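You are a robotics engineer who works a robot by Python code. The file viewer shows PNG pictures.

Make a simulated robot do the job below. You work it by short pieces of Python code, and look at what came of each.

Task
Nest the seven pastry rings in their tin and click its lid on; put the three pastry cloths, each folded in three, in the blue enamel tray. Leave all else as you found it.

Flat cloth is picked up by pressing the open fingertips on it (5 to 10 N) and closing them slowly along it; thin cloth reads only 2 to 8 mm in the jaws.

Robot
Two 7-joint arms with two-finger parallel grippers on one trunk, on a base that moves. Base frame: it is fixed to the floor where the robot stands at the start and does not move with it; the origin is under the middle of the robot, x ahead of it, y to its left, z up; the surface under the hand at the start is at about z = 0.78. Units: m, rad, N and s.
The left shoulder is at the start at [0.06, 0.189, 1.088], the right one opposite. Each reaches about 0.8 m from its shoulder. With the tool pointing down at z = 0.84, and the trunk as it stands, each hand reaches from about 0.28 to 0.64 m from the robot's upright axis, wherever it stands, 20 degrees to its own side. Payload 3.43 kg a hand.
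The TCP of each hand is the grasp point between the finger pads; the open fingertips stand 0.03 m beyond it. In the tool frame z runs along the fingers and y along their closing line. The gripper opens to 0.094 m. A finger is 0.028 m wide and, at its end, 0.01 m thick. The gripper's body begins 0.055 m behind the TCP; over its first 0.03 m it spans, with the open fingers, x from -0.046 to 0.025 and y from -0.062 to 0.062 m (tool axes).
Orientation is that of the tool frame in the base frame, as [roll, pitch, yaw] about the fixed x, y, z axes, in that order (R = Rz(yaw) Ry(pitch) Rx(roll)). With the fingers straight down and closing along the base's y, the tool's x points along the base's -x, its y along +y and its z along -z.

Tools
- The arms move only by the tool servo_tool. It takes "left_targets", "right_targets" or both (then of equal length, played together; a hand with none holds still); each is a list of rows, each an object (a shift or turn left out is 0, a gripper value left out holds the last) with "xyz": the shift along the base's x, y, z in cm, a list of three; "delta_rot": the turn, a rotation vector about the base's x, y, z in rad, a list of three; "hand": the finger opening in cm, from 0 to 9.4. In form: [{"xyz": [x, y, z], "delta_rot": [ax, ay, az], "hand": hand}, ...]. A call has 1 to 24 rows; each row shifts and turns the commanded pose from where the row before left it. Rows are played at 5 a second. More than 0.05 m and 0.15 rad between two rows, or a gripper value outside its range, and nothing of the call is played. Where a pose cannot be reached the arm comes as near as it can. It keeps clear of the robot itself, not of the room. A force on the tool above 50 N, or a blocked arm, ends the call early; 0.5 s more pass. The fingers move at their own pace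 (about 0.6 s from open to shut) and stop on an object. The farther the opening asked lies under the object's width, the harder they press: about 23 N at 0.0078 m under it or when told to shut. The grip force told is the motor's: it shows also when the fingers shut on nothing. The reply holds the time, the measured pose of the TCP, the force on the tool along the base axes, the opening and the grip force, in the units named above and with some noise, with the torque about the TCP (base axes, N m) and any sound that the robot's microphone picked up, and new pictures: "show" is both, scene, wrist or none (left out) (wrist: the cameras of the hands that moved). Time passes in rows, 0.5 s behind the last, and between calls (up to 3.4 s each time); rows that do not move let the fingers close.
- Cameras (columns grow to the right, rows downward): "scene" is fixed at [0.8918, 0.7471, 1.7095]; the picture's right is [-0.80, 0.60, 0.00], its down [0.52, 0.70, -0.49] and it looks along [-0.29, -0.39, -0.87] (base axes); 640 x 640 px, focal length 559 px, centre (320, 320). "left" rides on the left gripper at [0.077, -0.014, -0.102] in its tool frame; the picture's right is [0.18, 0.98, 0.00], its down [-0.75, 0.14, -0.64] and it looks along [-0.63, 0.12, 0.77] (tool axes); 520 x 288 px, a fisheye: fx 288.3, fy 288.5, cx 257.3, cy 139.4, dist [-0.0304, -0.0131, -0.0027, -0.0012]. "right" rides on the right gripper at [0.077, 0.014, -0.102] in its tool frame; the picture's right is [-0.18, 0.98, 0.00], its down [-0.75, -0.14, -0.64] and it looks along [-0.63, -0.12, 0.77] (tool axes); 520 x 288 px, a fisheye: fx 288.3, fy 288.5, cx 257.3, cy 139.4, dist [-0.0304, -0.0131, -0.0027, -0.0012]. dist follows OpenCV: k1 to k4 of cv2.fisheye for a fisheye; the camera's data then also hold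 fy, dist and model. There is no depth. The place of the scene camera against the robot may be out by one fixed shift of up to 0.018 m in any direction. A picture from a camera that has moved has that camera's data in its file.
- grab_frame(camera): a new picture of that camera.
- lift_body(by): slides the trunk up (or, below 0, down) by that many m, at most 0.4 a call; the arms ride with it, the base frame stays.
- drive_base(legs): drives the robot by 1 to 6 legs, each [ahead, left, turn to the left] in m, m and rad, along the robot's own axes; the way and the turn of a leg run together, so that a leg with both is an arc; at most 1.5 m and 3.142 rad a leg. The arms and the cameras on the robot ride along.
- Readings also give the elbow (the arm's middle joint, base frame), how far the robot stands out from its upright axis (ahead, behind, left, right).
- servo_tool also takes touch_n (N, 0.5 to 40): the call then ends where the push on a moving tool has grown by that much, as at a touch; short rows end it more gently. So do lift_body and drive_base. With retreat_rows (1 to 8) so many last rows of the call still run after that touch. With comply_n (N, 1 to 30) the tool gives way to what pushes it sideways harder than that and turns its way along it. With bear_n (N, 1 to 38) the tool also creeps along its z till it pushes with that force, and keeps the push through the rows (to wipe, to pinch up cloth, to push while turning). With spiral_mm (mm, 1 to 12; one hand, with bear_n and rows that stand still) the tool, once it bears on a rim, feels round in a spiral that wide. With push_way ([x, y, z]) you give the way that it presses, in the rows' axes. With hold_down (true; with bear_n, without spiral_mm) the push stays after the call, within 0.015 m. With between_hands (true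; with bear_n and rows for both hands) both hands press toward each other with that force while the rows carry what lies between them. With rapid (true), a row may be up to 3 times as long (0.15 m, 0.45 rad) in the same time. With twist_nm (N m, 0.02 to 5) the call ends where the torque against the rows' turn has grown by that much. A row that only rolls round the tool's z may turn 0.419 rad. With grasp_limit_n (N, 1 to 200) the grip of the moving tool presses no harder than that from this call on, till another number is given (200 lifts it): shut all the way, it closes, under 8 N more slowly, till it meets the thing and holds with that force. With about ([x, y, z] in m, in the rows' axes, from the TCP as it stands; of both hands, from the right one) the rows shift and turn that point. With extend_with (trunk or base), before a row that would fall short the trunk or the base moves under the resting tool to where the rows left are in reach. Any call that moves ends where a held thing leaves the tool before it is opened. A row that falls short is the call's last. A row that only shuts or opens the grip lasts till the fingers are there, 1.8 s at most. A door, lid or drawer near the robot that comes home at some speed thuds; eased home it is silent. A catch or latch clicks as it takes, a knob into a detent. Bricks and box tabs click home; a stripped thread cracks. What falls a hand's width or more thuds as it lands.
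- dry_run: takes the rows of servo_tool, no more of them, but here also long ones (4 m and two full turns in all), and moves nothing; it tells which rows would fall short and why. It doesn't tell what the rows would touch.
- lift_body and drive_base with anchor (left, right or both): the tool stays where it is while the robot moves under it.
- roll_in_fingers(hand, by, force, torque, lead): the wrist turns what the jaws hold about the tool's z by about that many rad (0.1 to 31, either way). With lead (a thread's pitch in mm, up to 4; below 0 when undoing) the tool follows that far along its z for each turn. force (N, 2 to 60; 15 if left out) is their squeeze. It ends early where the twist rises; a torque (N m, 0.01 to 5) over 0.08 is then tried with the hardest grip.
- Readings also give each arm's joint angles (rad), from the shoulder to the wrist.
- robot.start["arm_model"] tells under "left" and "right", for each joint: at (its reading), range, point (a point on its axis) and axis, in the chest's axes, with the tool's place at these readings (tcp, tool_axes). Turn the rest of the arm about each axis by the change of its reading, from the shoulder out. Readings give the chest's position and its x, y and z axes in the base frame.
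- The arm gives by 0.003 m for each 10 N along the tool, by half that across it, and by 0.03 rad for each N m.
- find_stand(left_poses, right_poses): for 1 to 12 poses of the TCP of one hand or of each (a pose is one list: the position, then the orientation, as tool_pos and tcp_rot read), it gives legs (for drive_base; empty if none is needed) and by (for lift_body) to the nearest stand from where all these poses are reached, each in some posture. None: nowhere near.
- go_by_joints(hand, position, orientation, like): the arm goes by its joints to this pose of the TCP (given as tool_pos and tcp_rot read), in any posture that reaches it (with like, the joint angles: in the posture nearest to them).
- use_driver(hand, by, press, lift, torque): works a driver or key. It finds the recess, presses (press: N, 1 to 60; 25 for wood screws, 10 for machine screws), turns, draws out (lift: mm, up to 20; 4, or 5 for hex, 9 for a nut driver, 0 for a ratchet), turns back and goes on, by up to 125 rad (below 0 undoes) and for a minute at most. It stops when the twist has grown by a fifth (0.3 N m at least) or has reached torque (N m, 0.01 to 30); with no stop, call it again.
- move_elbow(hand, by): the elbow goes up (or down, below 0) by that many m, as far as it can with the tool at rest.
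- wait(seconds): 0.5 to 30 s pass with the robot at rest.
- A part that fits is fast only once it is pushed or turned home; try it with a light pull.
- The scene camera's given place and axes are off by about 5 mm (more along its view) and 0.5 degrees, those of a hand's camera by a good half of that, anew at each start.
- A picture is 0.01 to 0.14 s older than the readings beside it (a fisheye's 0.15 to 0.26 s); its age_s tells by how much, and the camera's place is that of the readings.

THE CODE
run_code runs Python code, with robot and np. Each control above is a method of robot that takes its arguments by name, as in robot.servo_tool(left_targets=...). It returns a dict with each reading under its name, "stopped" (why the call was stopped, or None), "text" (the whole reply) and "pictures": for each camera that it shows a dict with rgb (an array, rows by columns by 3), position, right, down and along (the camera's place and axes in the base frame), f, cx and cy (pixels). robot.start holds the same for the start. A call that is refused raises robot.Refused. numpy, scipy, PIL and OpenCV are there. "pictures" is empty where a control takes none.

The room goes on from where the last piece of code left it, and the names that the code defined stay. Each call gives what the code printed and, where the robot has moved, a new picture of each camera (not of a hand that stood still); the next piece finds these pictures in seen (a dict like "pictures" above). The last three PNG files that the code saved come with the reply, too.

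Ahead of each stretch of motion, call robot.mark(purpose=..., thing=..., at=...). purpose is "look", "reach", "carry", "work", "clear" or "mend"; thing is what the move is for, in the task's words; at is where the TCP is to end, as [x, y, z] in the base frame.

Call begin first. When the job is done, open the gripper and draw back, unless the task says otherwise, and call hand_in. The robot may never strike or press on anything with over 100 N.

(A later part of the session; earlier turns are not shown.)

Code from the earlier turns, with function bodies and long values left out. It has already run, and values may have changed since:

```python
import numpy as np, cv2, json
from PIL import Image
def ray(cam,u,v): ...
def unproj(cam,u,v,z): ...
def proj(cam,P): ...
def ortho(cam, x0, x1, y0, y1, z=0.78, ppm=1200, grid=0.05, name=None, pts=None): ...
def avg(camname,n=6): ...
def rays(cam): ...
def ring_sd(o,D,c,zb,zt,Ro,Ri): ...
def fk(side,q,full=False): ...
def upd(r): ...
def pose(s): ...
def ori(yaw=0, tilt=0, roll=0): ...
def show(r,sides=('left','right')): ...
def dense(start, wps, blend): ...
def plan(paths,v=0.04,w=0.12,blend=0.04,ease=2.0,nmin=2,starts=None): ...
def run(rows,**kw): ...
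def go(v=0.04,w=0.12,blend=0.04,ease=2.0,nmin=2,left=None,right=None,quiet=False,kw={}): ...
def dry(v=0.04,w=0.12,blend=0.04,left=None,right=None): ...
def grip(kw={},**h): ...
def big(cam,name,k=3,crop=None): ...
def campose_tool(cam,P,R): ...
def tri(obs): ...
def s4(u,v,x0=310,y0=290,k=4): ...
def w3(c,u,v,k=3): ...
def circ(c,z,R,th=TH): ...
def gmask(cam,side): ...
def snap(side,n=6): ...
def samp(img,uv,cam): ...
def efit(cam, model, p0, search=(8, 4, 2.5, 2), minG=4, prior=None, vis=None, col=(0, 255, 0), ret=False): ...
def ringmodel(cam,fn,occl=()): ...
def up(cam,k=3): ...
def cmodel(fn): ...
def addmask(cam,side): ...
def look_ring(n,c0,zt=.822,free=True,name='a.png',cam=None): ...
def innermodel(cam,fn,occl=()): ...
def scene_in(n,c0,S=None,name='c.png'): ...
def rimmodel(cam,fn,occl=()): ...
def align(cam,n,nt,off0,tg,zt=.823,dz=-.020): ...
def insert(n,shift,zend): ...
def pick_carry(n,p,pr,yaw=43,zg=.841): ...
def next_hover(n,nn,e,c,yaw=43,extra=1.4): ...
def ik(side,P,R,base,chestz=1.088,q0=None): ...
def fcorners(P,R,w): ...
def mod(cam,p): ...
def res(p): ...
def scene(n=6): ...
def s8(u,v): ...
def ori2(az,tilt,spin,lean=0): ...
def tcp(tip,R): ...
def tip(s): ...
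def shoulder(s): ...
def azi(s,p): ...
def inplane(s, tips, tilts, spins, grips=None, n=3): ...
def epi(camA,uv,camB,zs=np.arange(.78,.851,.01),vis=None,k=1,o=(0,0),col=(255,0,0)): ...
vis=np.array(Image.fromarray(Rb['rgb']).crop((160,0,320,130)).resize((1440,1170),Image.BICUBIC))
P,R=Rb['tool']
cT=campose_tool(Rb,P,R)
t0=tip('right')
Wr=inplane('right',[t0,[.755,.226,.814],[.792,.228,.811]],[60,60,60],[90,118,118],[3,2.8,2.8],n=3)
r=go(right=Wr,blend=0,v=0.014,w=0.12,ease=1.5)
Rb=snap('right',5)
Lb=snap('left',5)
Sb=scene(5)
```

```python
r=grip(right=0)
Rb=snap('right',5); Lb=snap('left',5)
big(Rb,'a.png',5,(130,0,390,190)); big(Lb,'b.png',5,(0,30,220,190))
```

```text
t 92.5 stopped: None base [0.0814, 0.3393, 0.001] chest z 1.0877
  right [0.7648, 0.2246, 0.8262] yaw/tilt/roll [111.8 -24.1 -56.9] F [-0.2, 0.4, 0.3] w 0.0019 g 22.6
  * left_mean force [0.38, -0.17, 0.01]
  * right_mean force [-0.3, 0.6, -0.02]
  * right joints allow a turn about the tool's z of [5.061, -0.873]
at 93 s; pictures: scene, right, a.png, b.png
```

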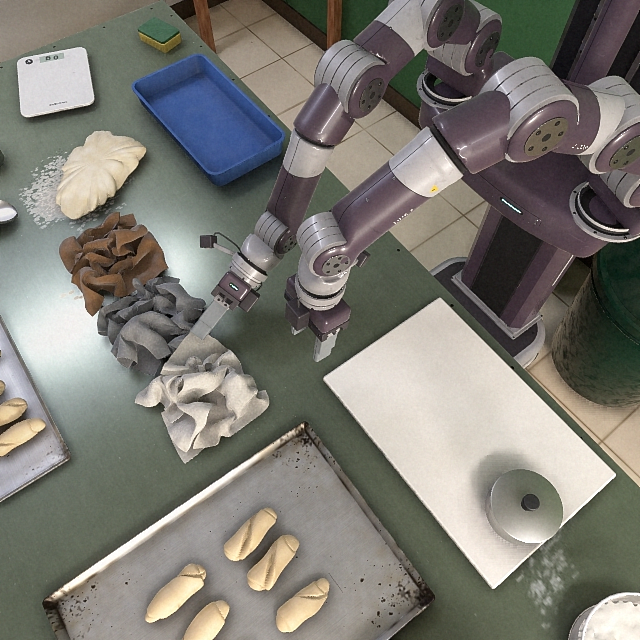

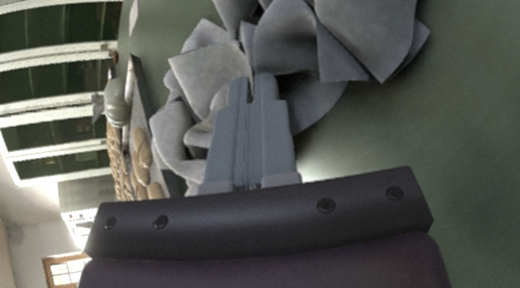

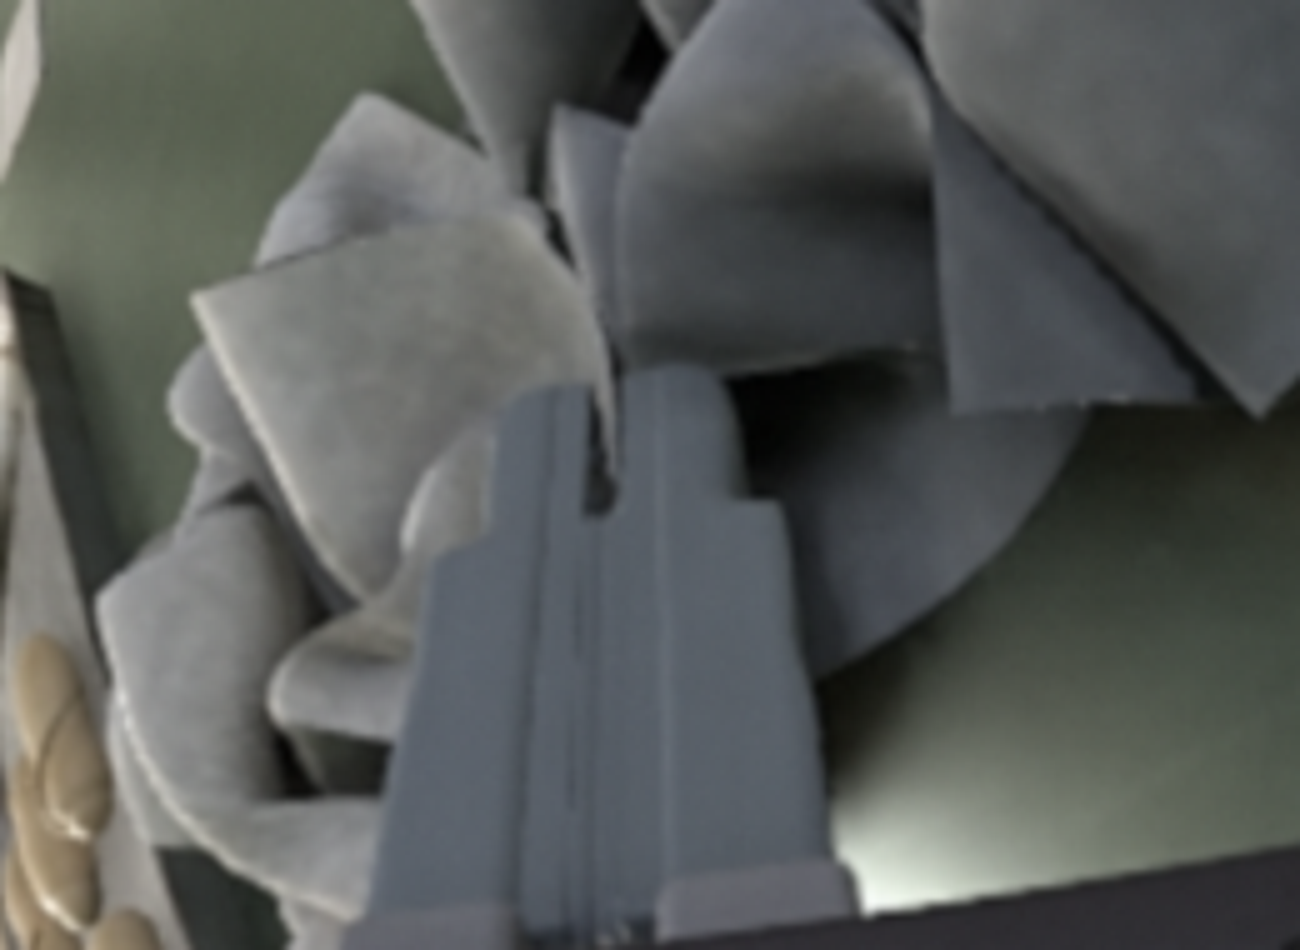

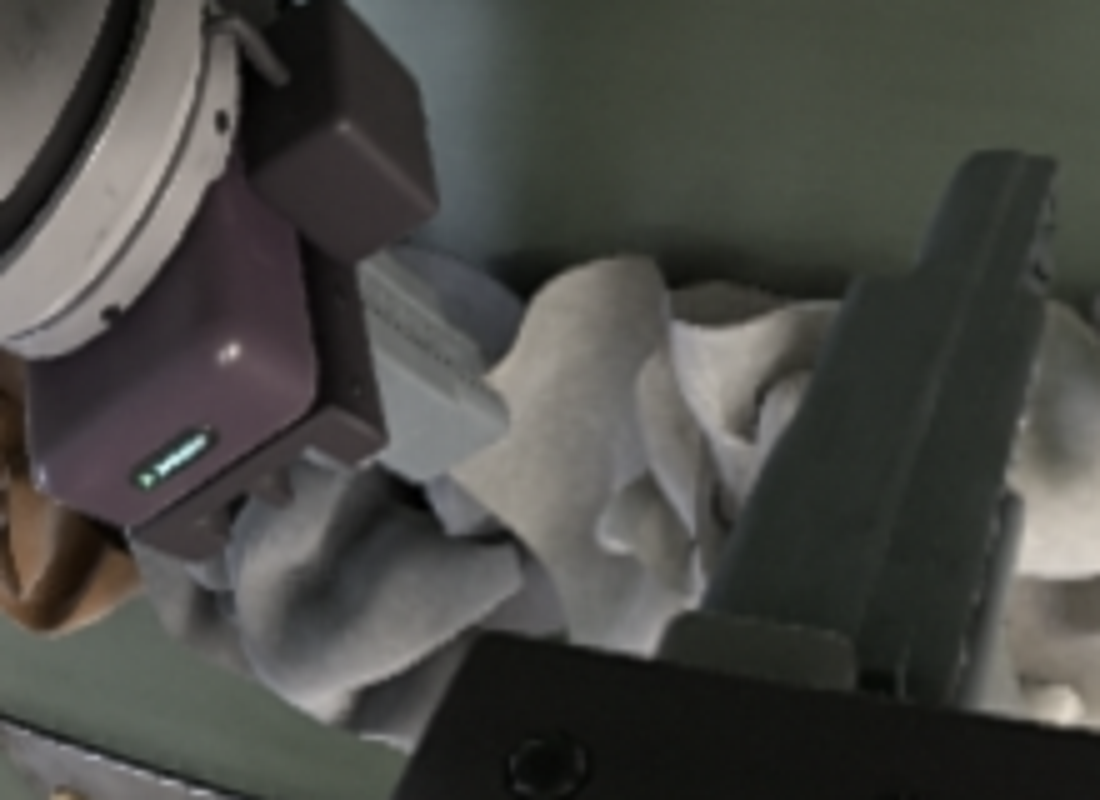

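```python
t0=tip('right')
Wr=inplane('right',[t0,[.74,.222,.85],[.61,.18,.86],[.47,.13,.85]],[60,55,35,15],[118,108,95,90],n=4)
dry(right=Wr,blend=0,v=.03)
robot.mark(purpose='work',thing='white pastry cloth',at=Wr[-1][0].tolist())
r=go(right=Wr,blend=0.01,v=0.025,w=0.12,ease=2); print(tip('right'),r['right_joint angles'])
Rb=snap('right',5); Lb=snap('left',5); Sb=scene(6)
big(Rb,'a.png',2.5); big(Lb,'b.png',2.5); ortho(Sb,0.35,1.0,-0.1,0.55,z=.785,ppm=1900,name='c.png');
```

```text
N 14 every row is in reach
rows 16
t 96.2 stopped: None base [0.0814, 0.3393, 0.001] chest z 1.0873
  right [0.4627, 0.1306, 0.8789] yaw/tilt/roll [ 86.5  -0.2 -15.3] F [0.2, 0.6, 0.3] w 0.0015 g 23.4
  * right joints allow a turn about the tool's z of [6.283, -4.189]
[0.47061039 0.1299993  0.84996792] [0.065, -0.035, 0.922, 1.908, -0.047, 0.08, -1.525]
at 97 s; pictures: scene, right, a.png, b.png, c.png
```

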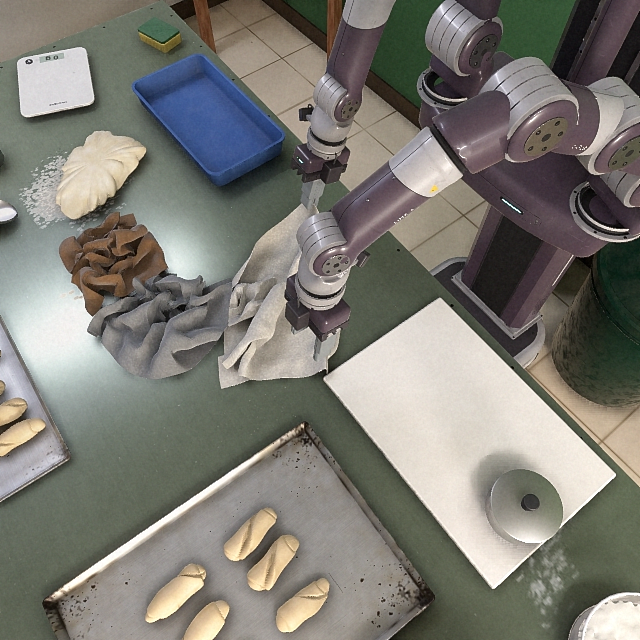

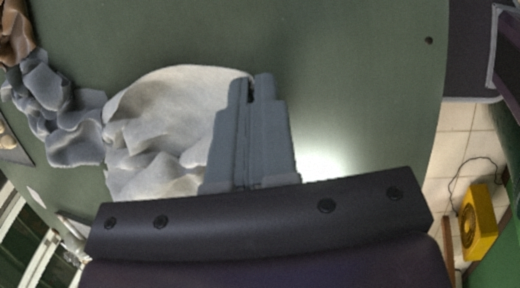

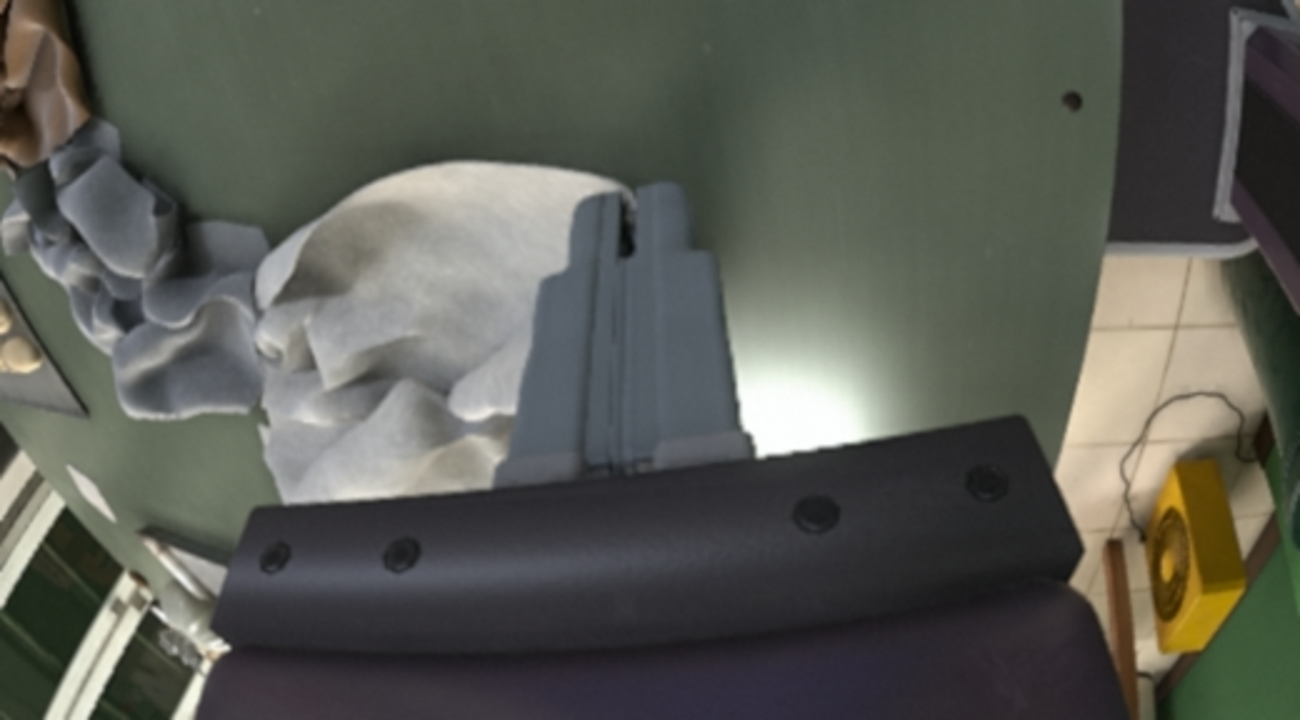

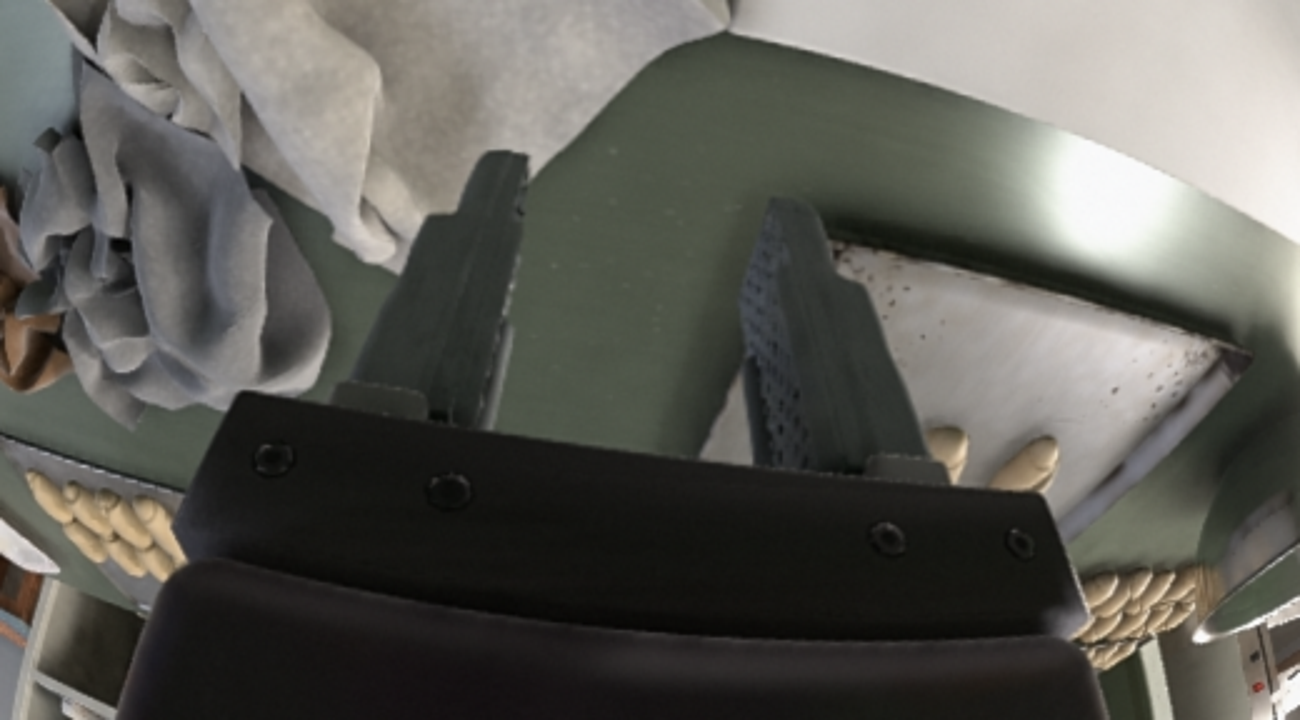

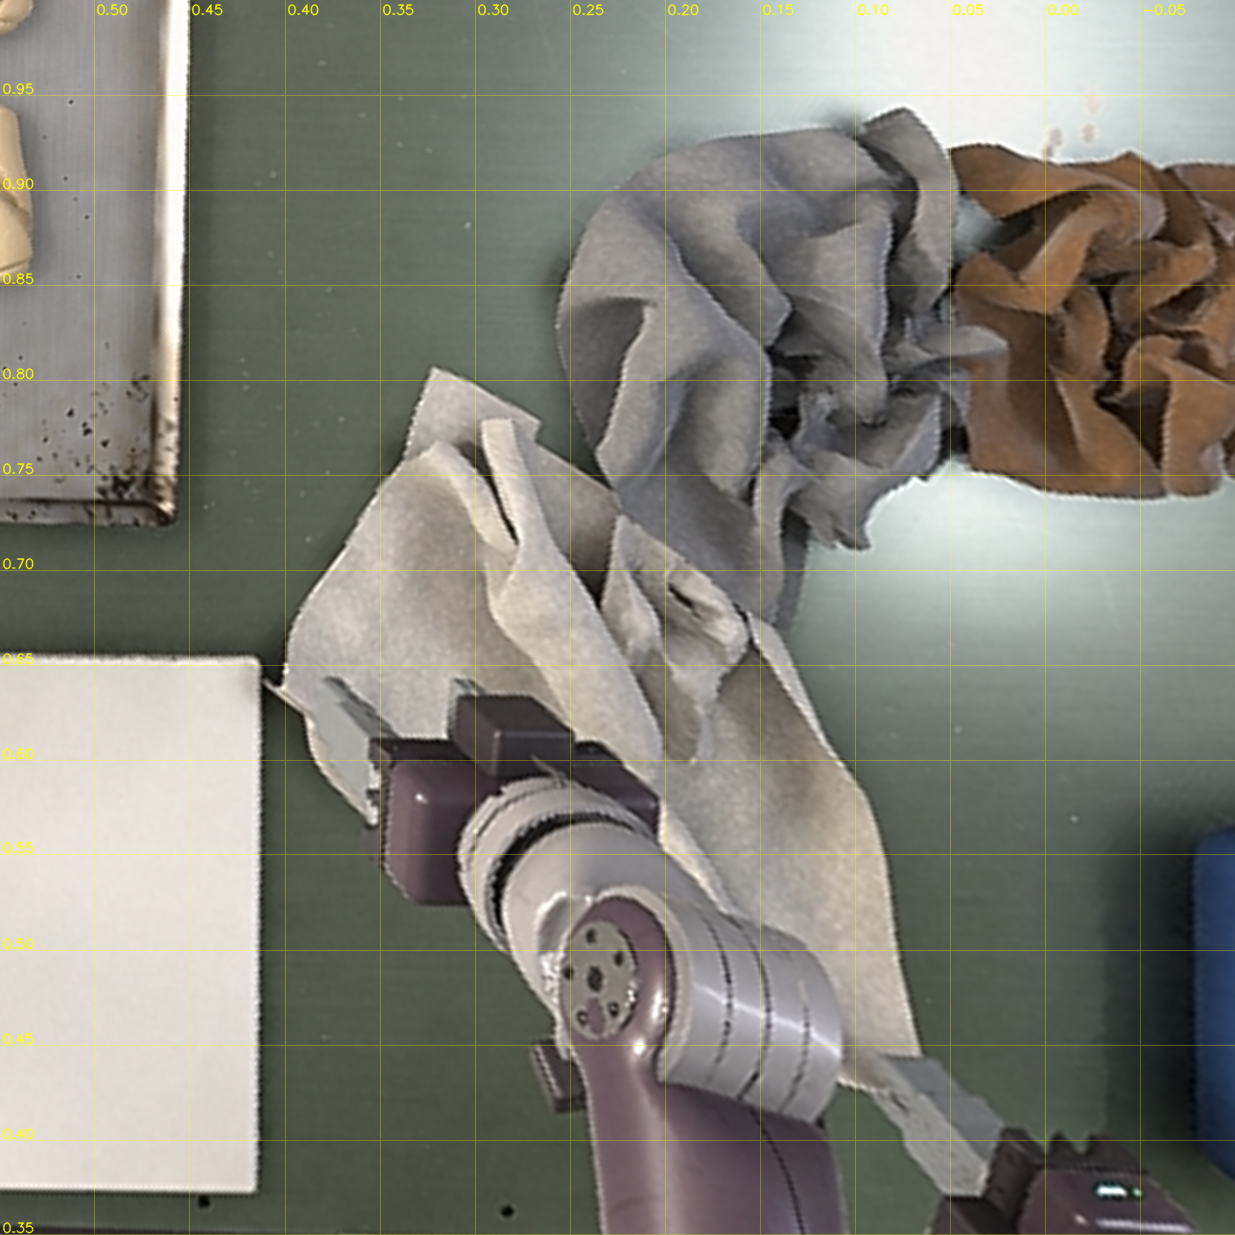

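```python
Lb=snap('left',10); Sb=scene(10)
big(Lb,'a.png',10,(190,0,330,90)); big(Sb,'b.png',14,(280,320,360,400)); big(Sb,'c.png',6,(190,190,370,410))
```

```text
at 97 s; pictures: a.png, b.png, c.png
```

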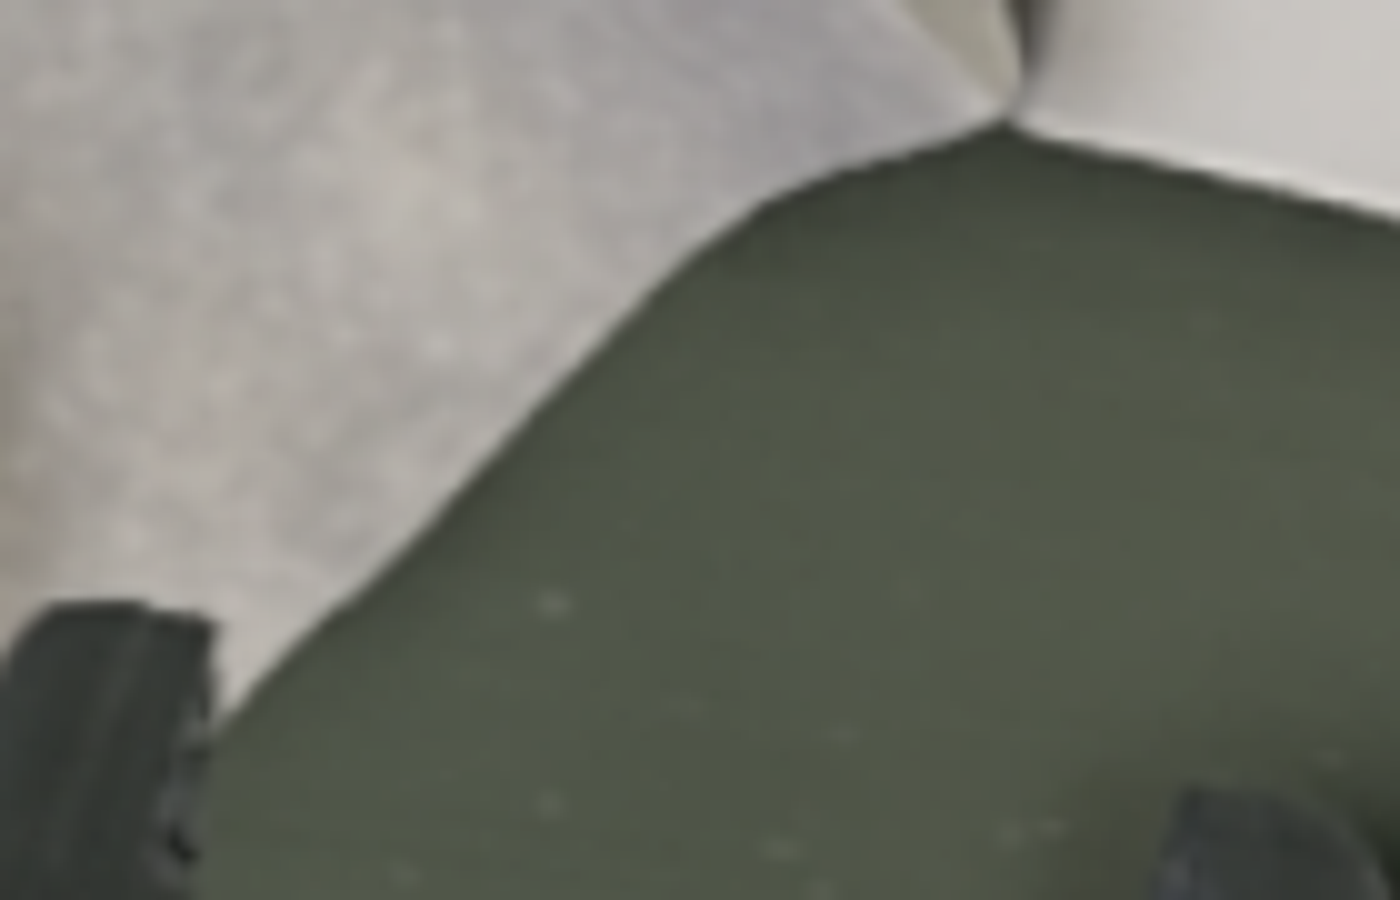

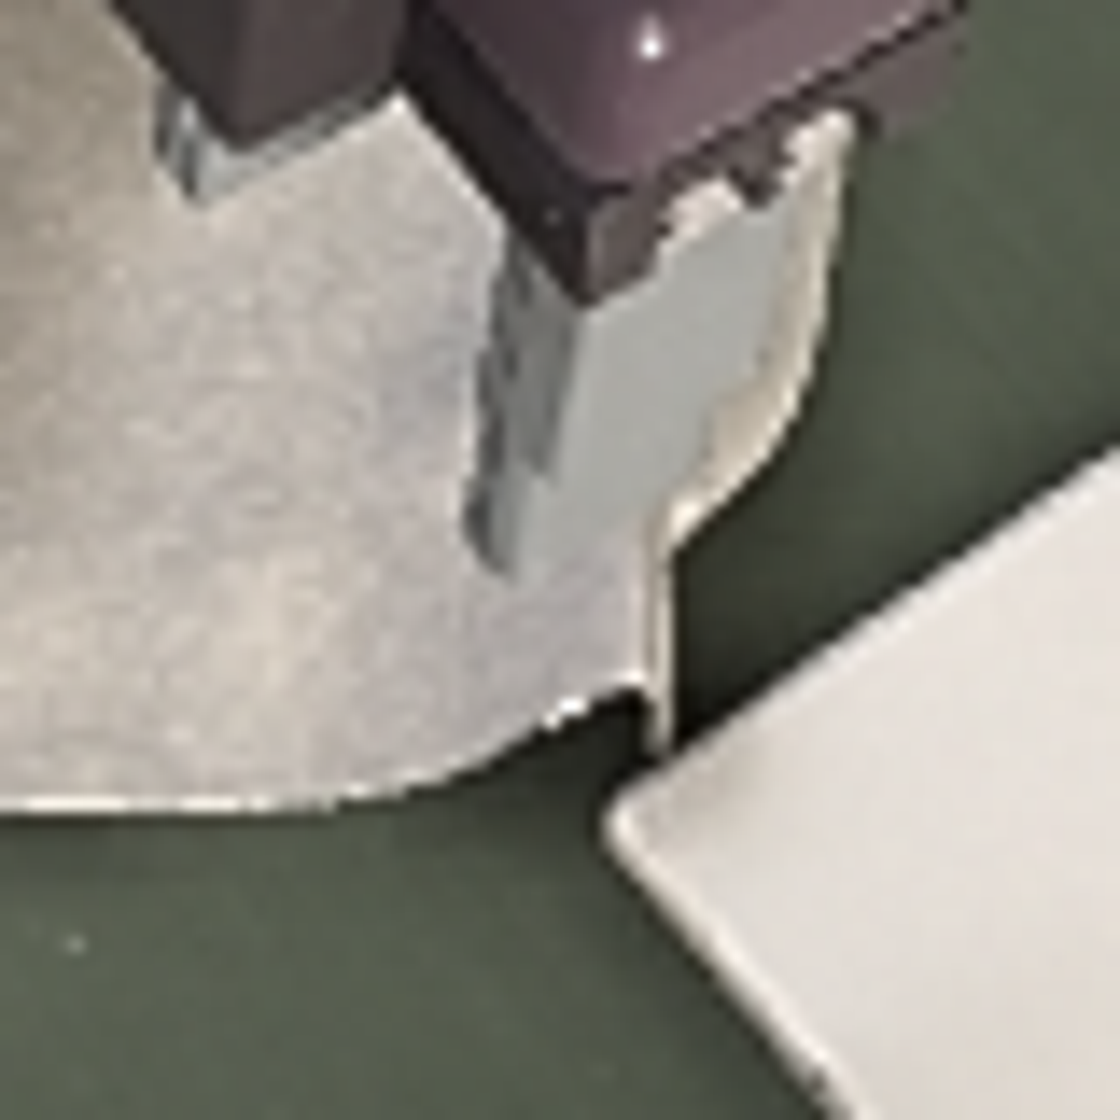

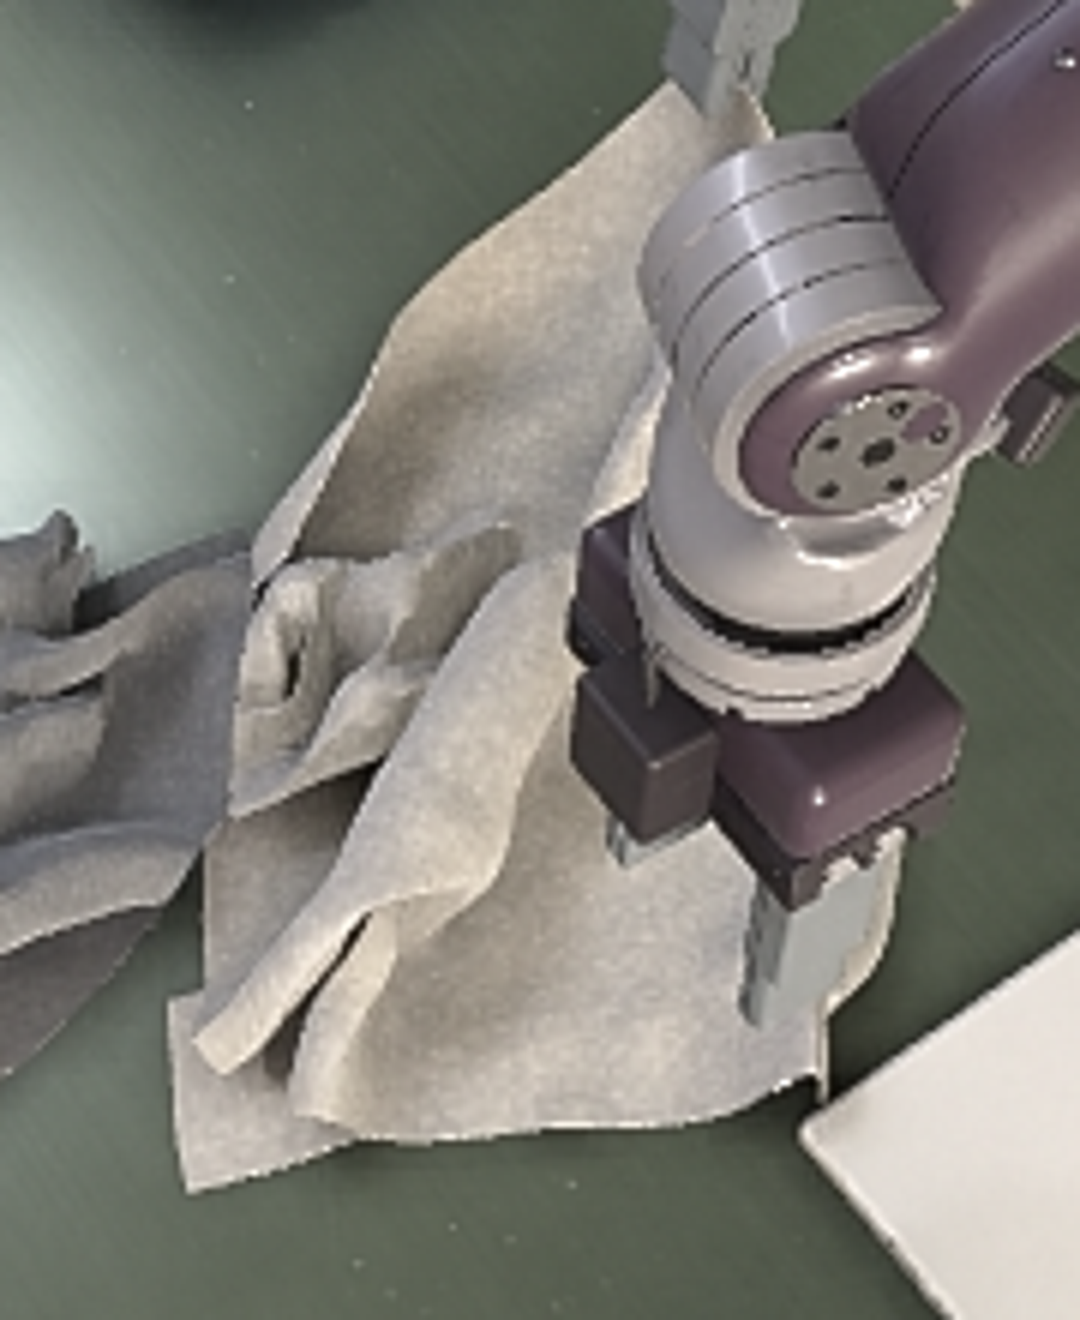

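```python
robot.mark(purpose='reach',thing='white pastry cloth',at=[.60,.405,.885])
r=go(left=[([.60,.405,.885],ori(-110),3.5)],w=0.14)
Lb=snap('left',8); Sb=scene(8); Rb=snap('right',4)
big(Lb,'a.png',3); big(Sb,'c.png',6,(190,190,370,410)); ortho(Lb,0.45,.8,0.1,0.5,z=.783,ppm=3000,name='b.png');
```

```text
rows 16
t 100.1 stopped: None base [0.0814, 0.3393, 0.001] chest z 1.0873
  left [0.6008, 0.4047, 0.885] yaw/tilt/roll [-1.099e+02  1.000e-01 -3.000e-01] F [0.6, -0.2, 0.2] w 0.0363 g 0.1
  * left joints allow a turn about the tool's z of [1.222, -4.538]
at 100 s; pictures: scene, left, a.png, c.png, b.png
```

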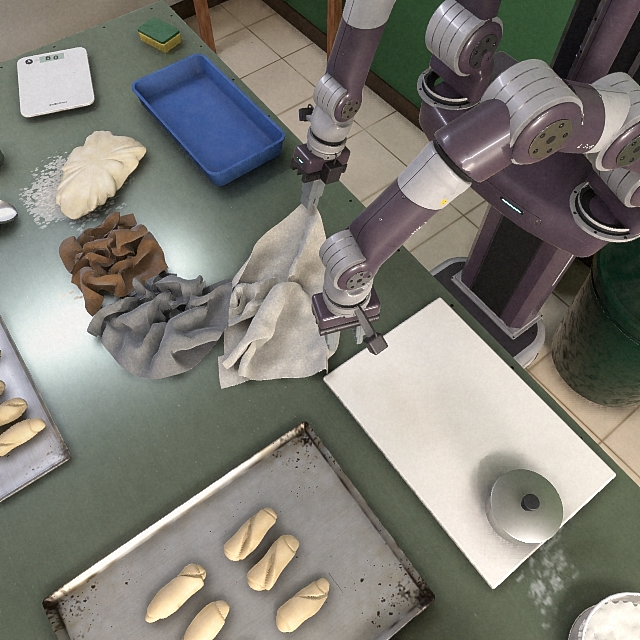

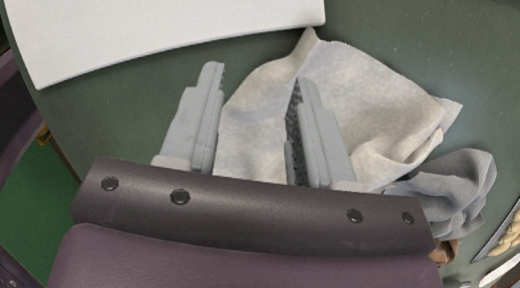

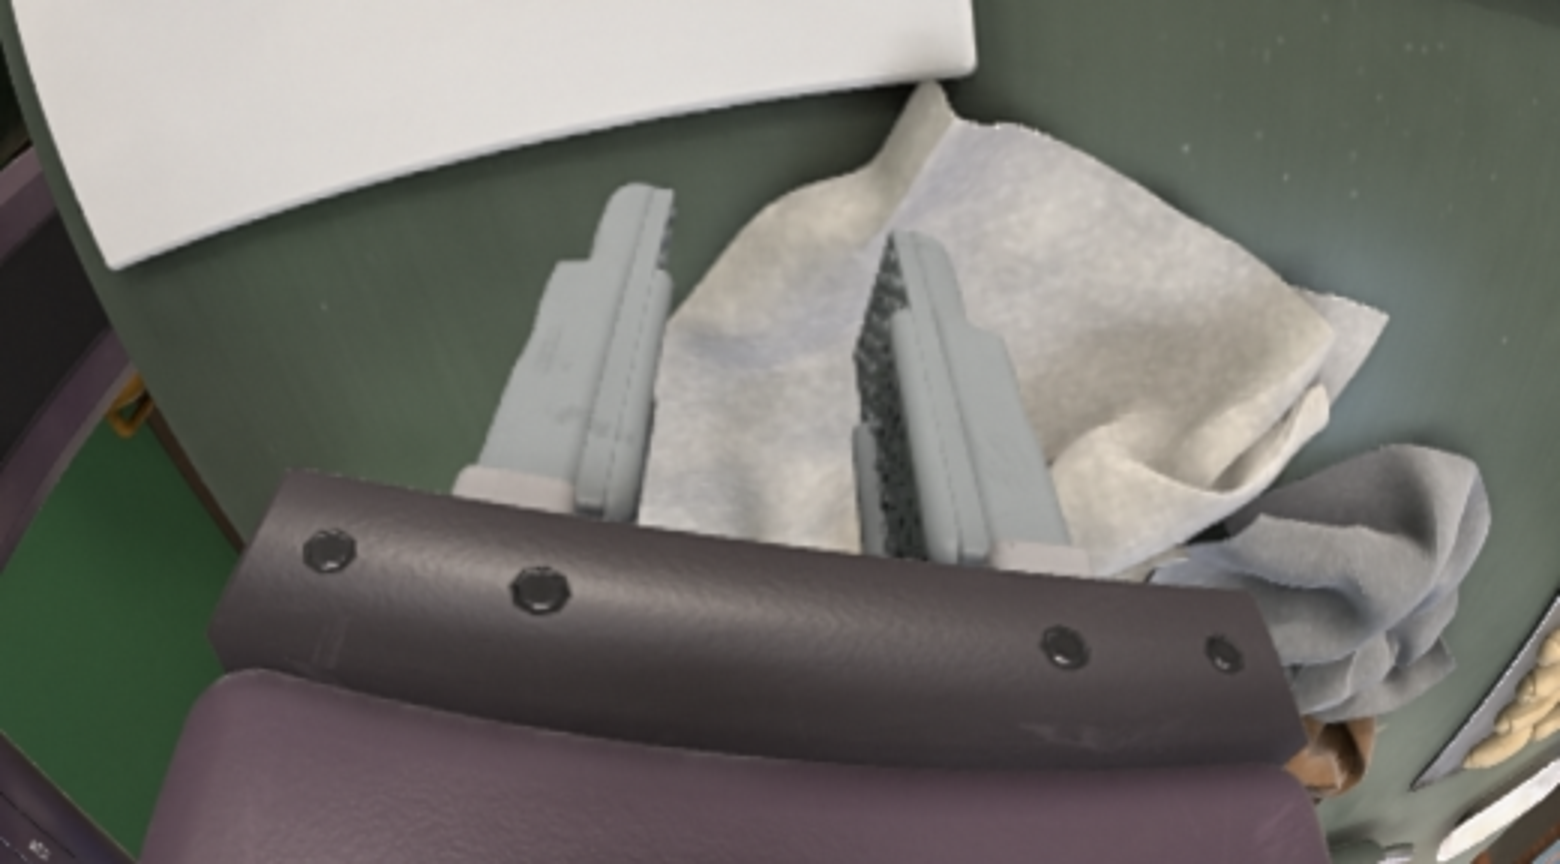

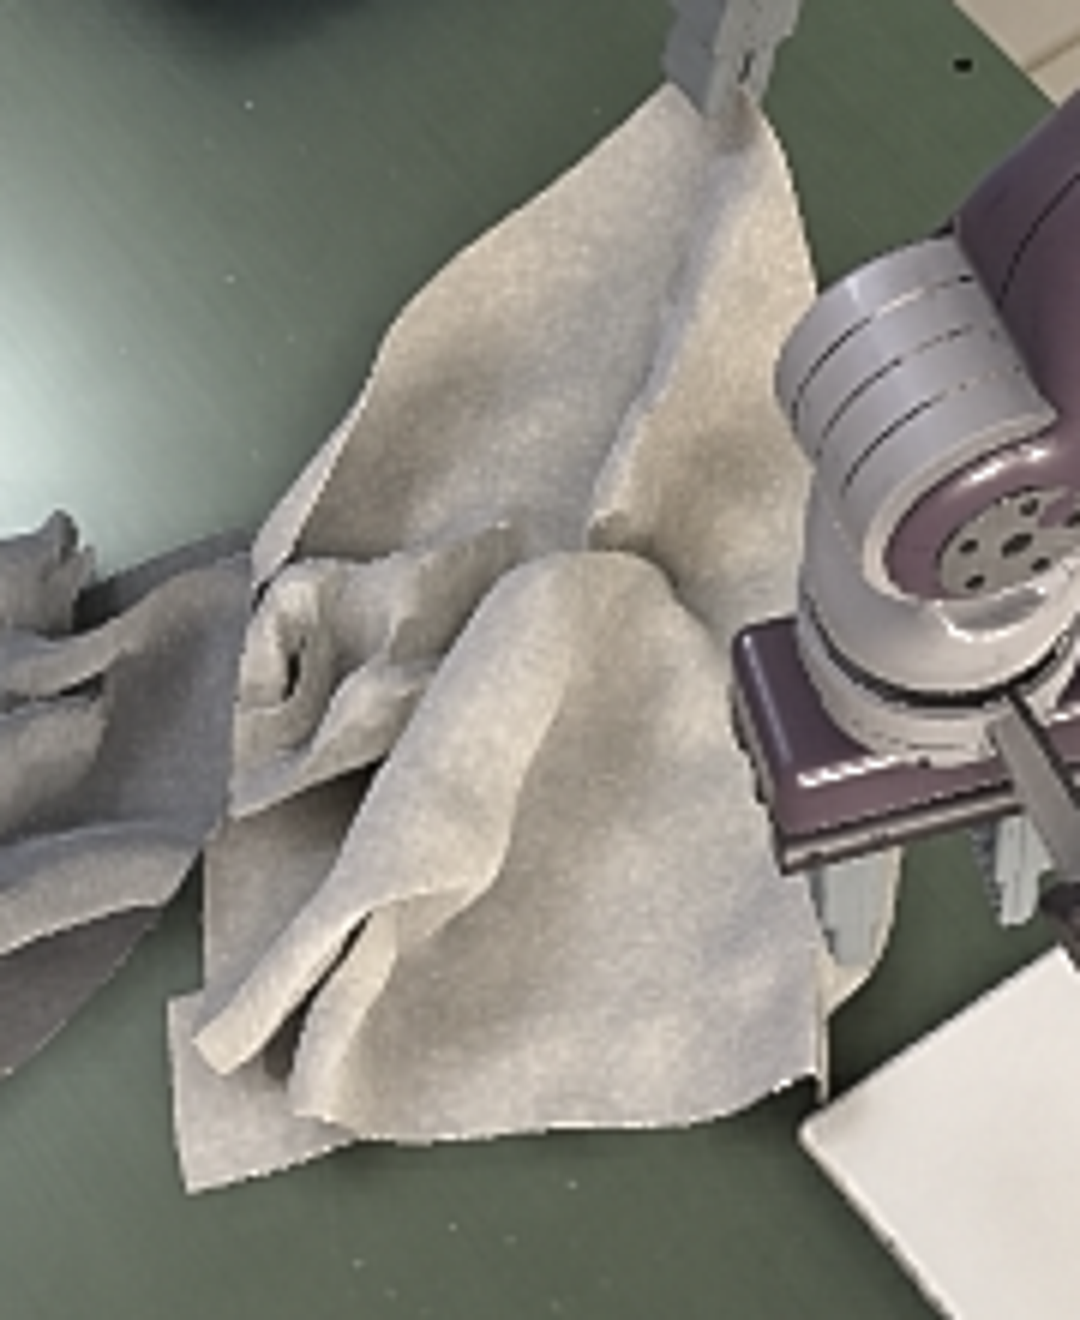

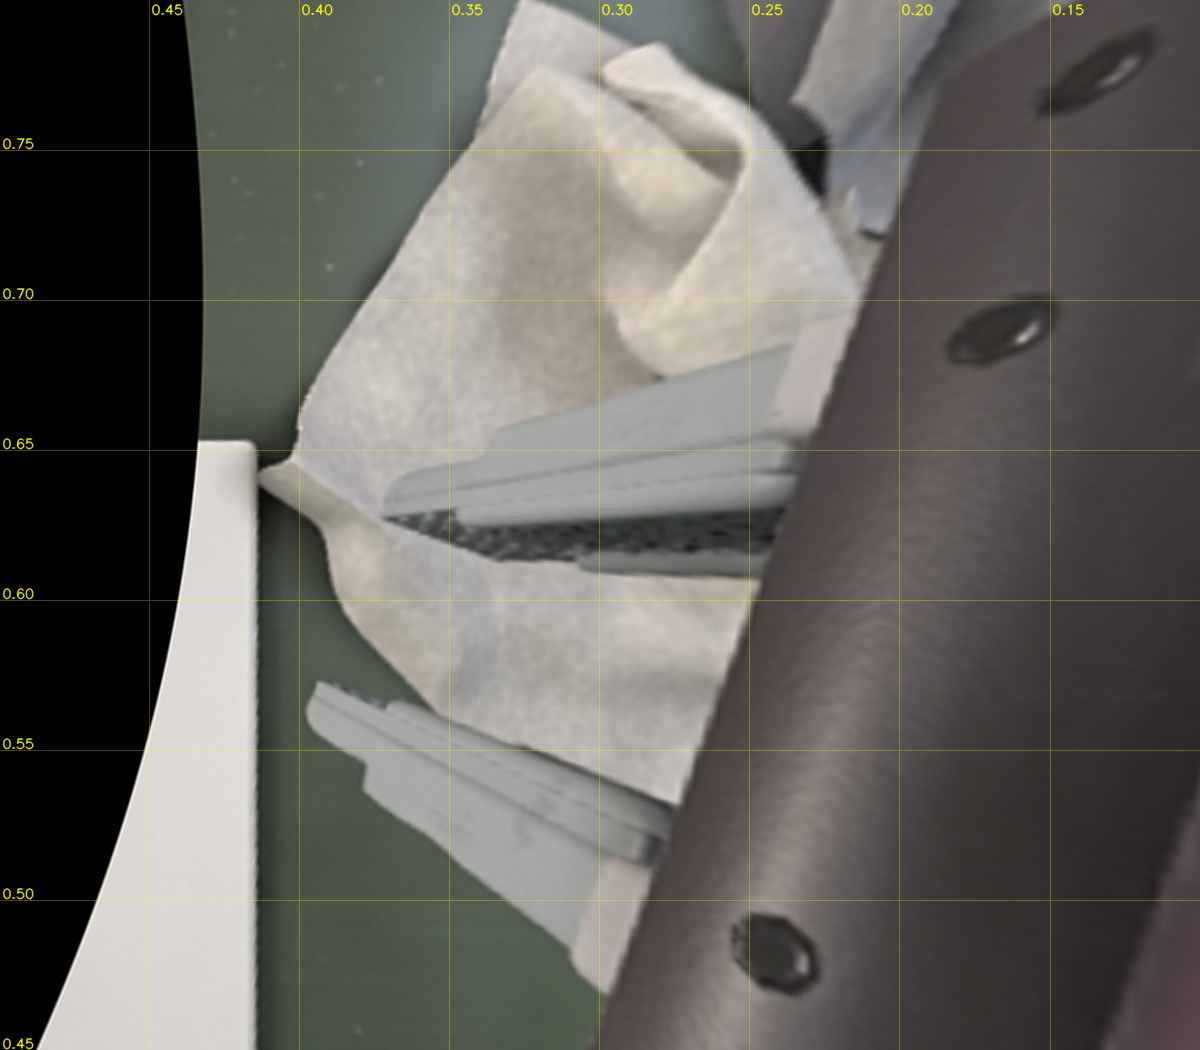

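```python
print('crest',tri([(Sb,280+643/14,320+688/14),w3(Lb,955,119)]))
print('tip',tri([(Sb,280+662/14,320+750/14),w3(Lb,930,83)]))
print('far corner',tri([(Sb,190+192/6,190+1190/6),w3(Lb,1388,316)]))
print('board',tri([(Sb,280+605/14,320+820/14),w3(Lb,975,70)]))
big(Lb,'a.png',12,(240,15,350,100))
```

```text
crest (array([0.64333019, 0.41103489, 0.80372517]), [0.1, 0.1])
tip (array([0.64103834, 0.41287668, 0.78379309]), [0.8, 0.8])
far corner (array([0.80468566, 0.32148605, 0.77857543]), [1.0, 1.0])
board (array([0.65253613, 0.41560489, 0.78354714]), [0.3, 0.3])
at 100 s; pictures: a.png
```

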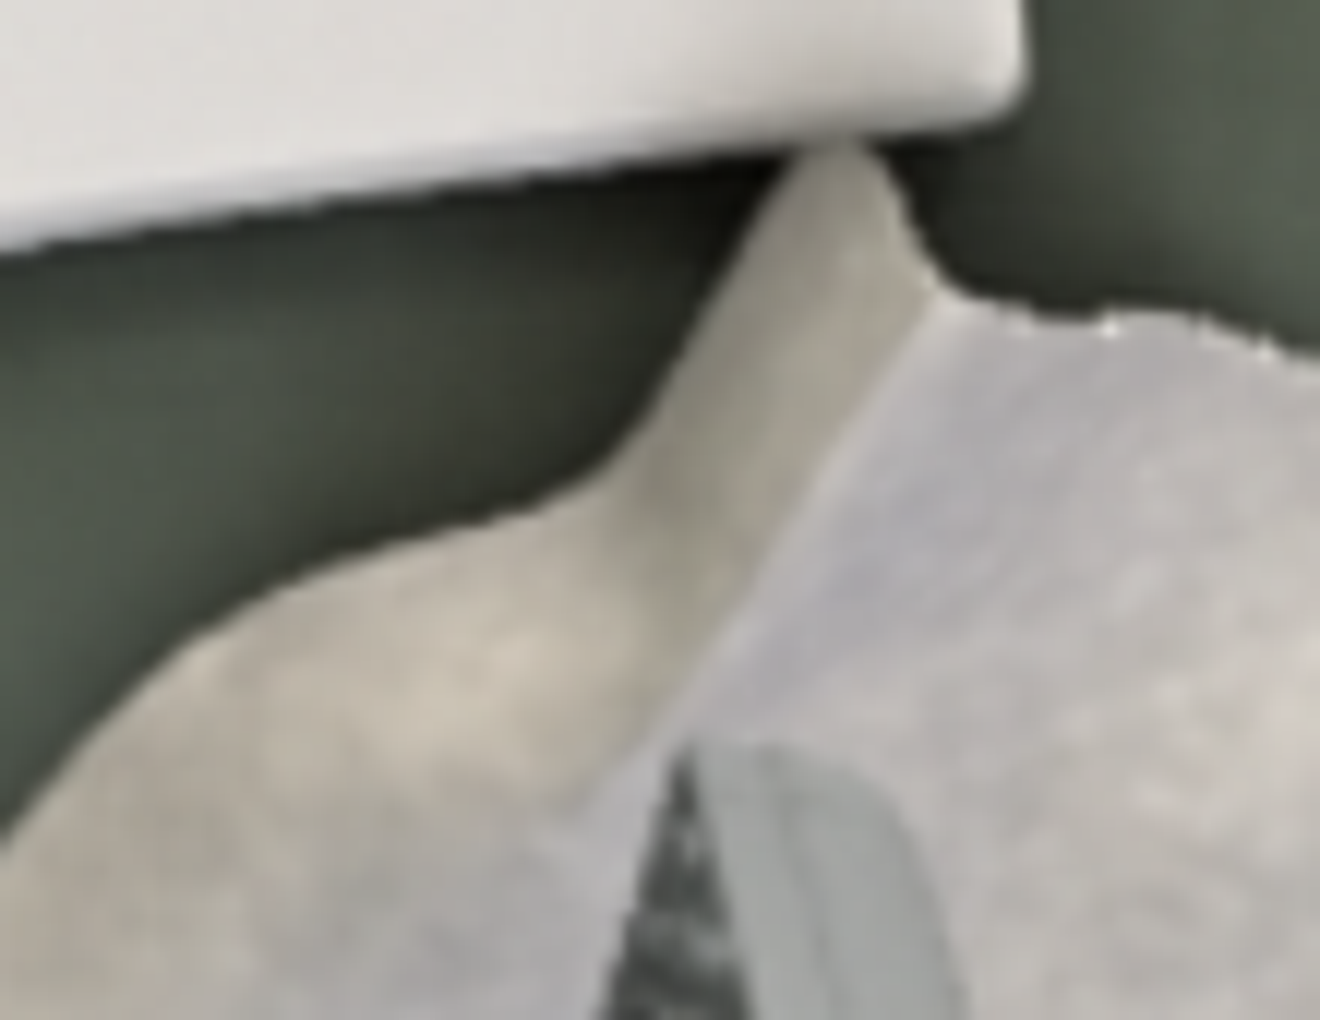

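```python
Rg=ori(-118); g=tcp([.6365,.398,.790],Rg)
robot.mark(purpose='reach',thing='white pastry cloth',at=g.tolist())
r=go(left=[(g+[0,0,.03],Rg,3.0),(g+[0,0,.012],)],v=0.022,blend=0.015,ease=1,quiet=True)
r=go(left=[(g,Rg)],v=0.006,ease=1,kw=dict(touch_n=3))
La=snap('left',4)
r=grip(left=0)
Lb=snap('left',5); big(La,'a.png',5,(130,0,390,190)); big(Lb,'b.png',5,(130,0,390,190))
```

```text
rows 3
t 102.5 stopped: None base [0.0814, 0.3393, 0.001] chest z 1.0873
  left [0.6362, 0.3975, 0.8203] yaw/tilt/roll [-118.1   -0.4   -0.3] F [0.8, -0.6, 1.1] w 0.0291 g 0.0
  * left joints allow a turn about the tool's z of [1.222, -4.712]
t 103.1 stopped: None base [0.0814, 0.3393, 0.001] chest z 1.0873
  left [0.6366, 0.3975, 0.8201] yaw/tilt/roll [-117.8   -0.4   -0.3] F [0.0, -0.4, 1.2] w 0.0022 g 22.8
  * left_mean force [0.1, 0.0, 1.71]
  * right_mean force [-0.23, 0.62, 0.22]
  * left joints allow a turn about the tool's z of [1.222, -4.712]
at 103 s; pictures: scene, left, a.png, b.png
```

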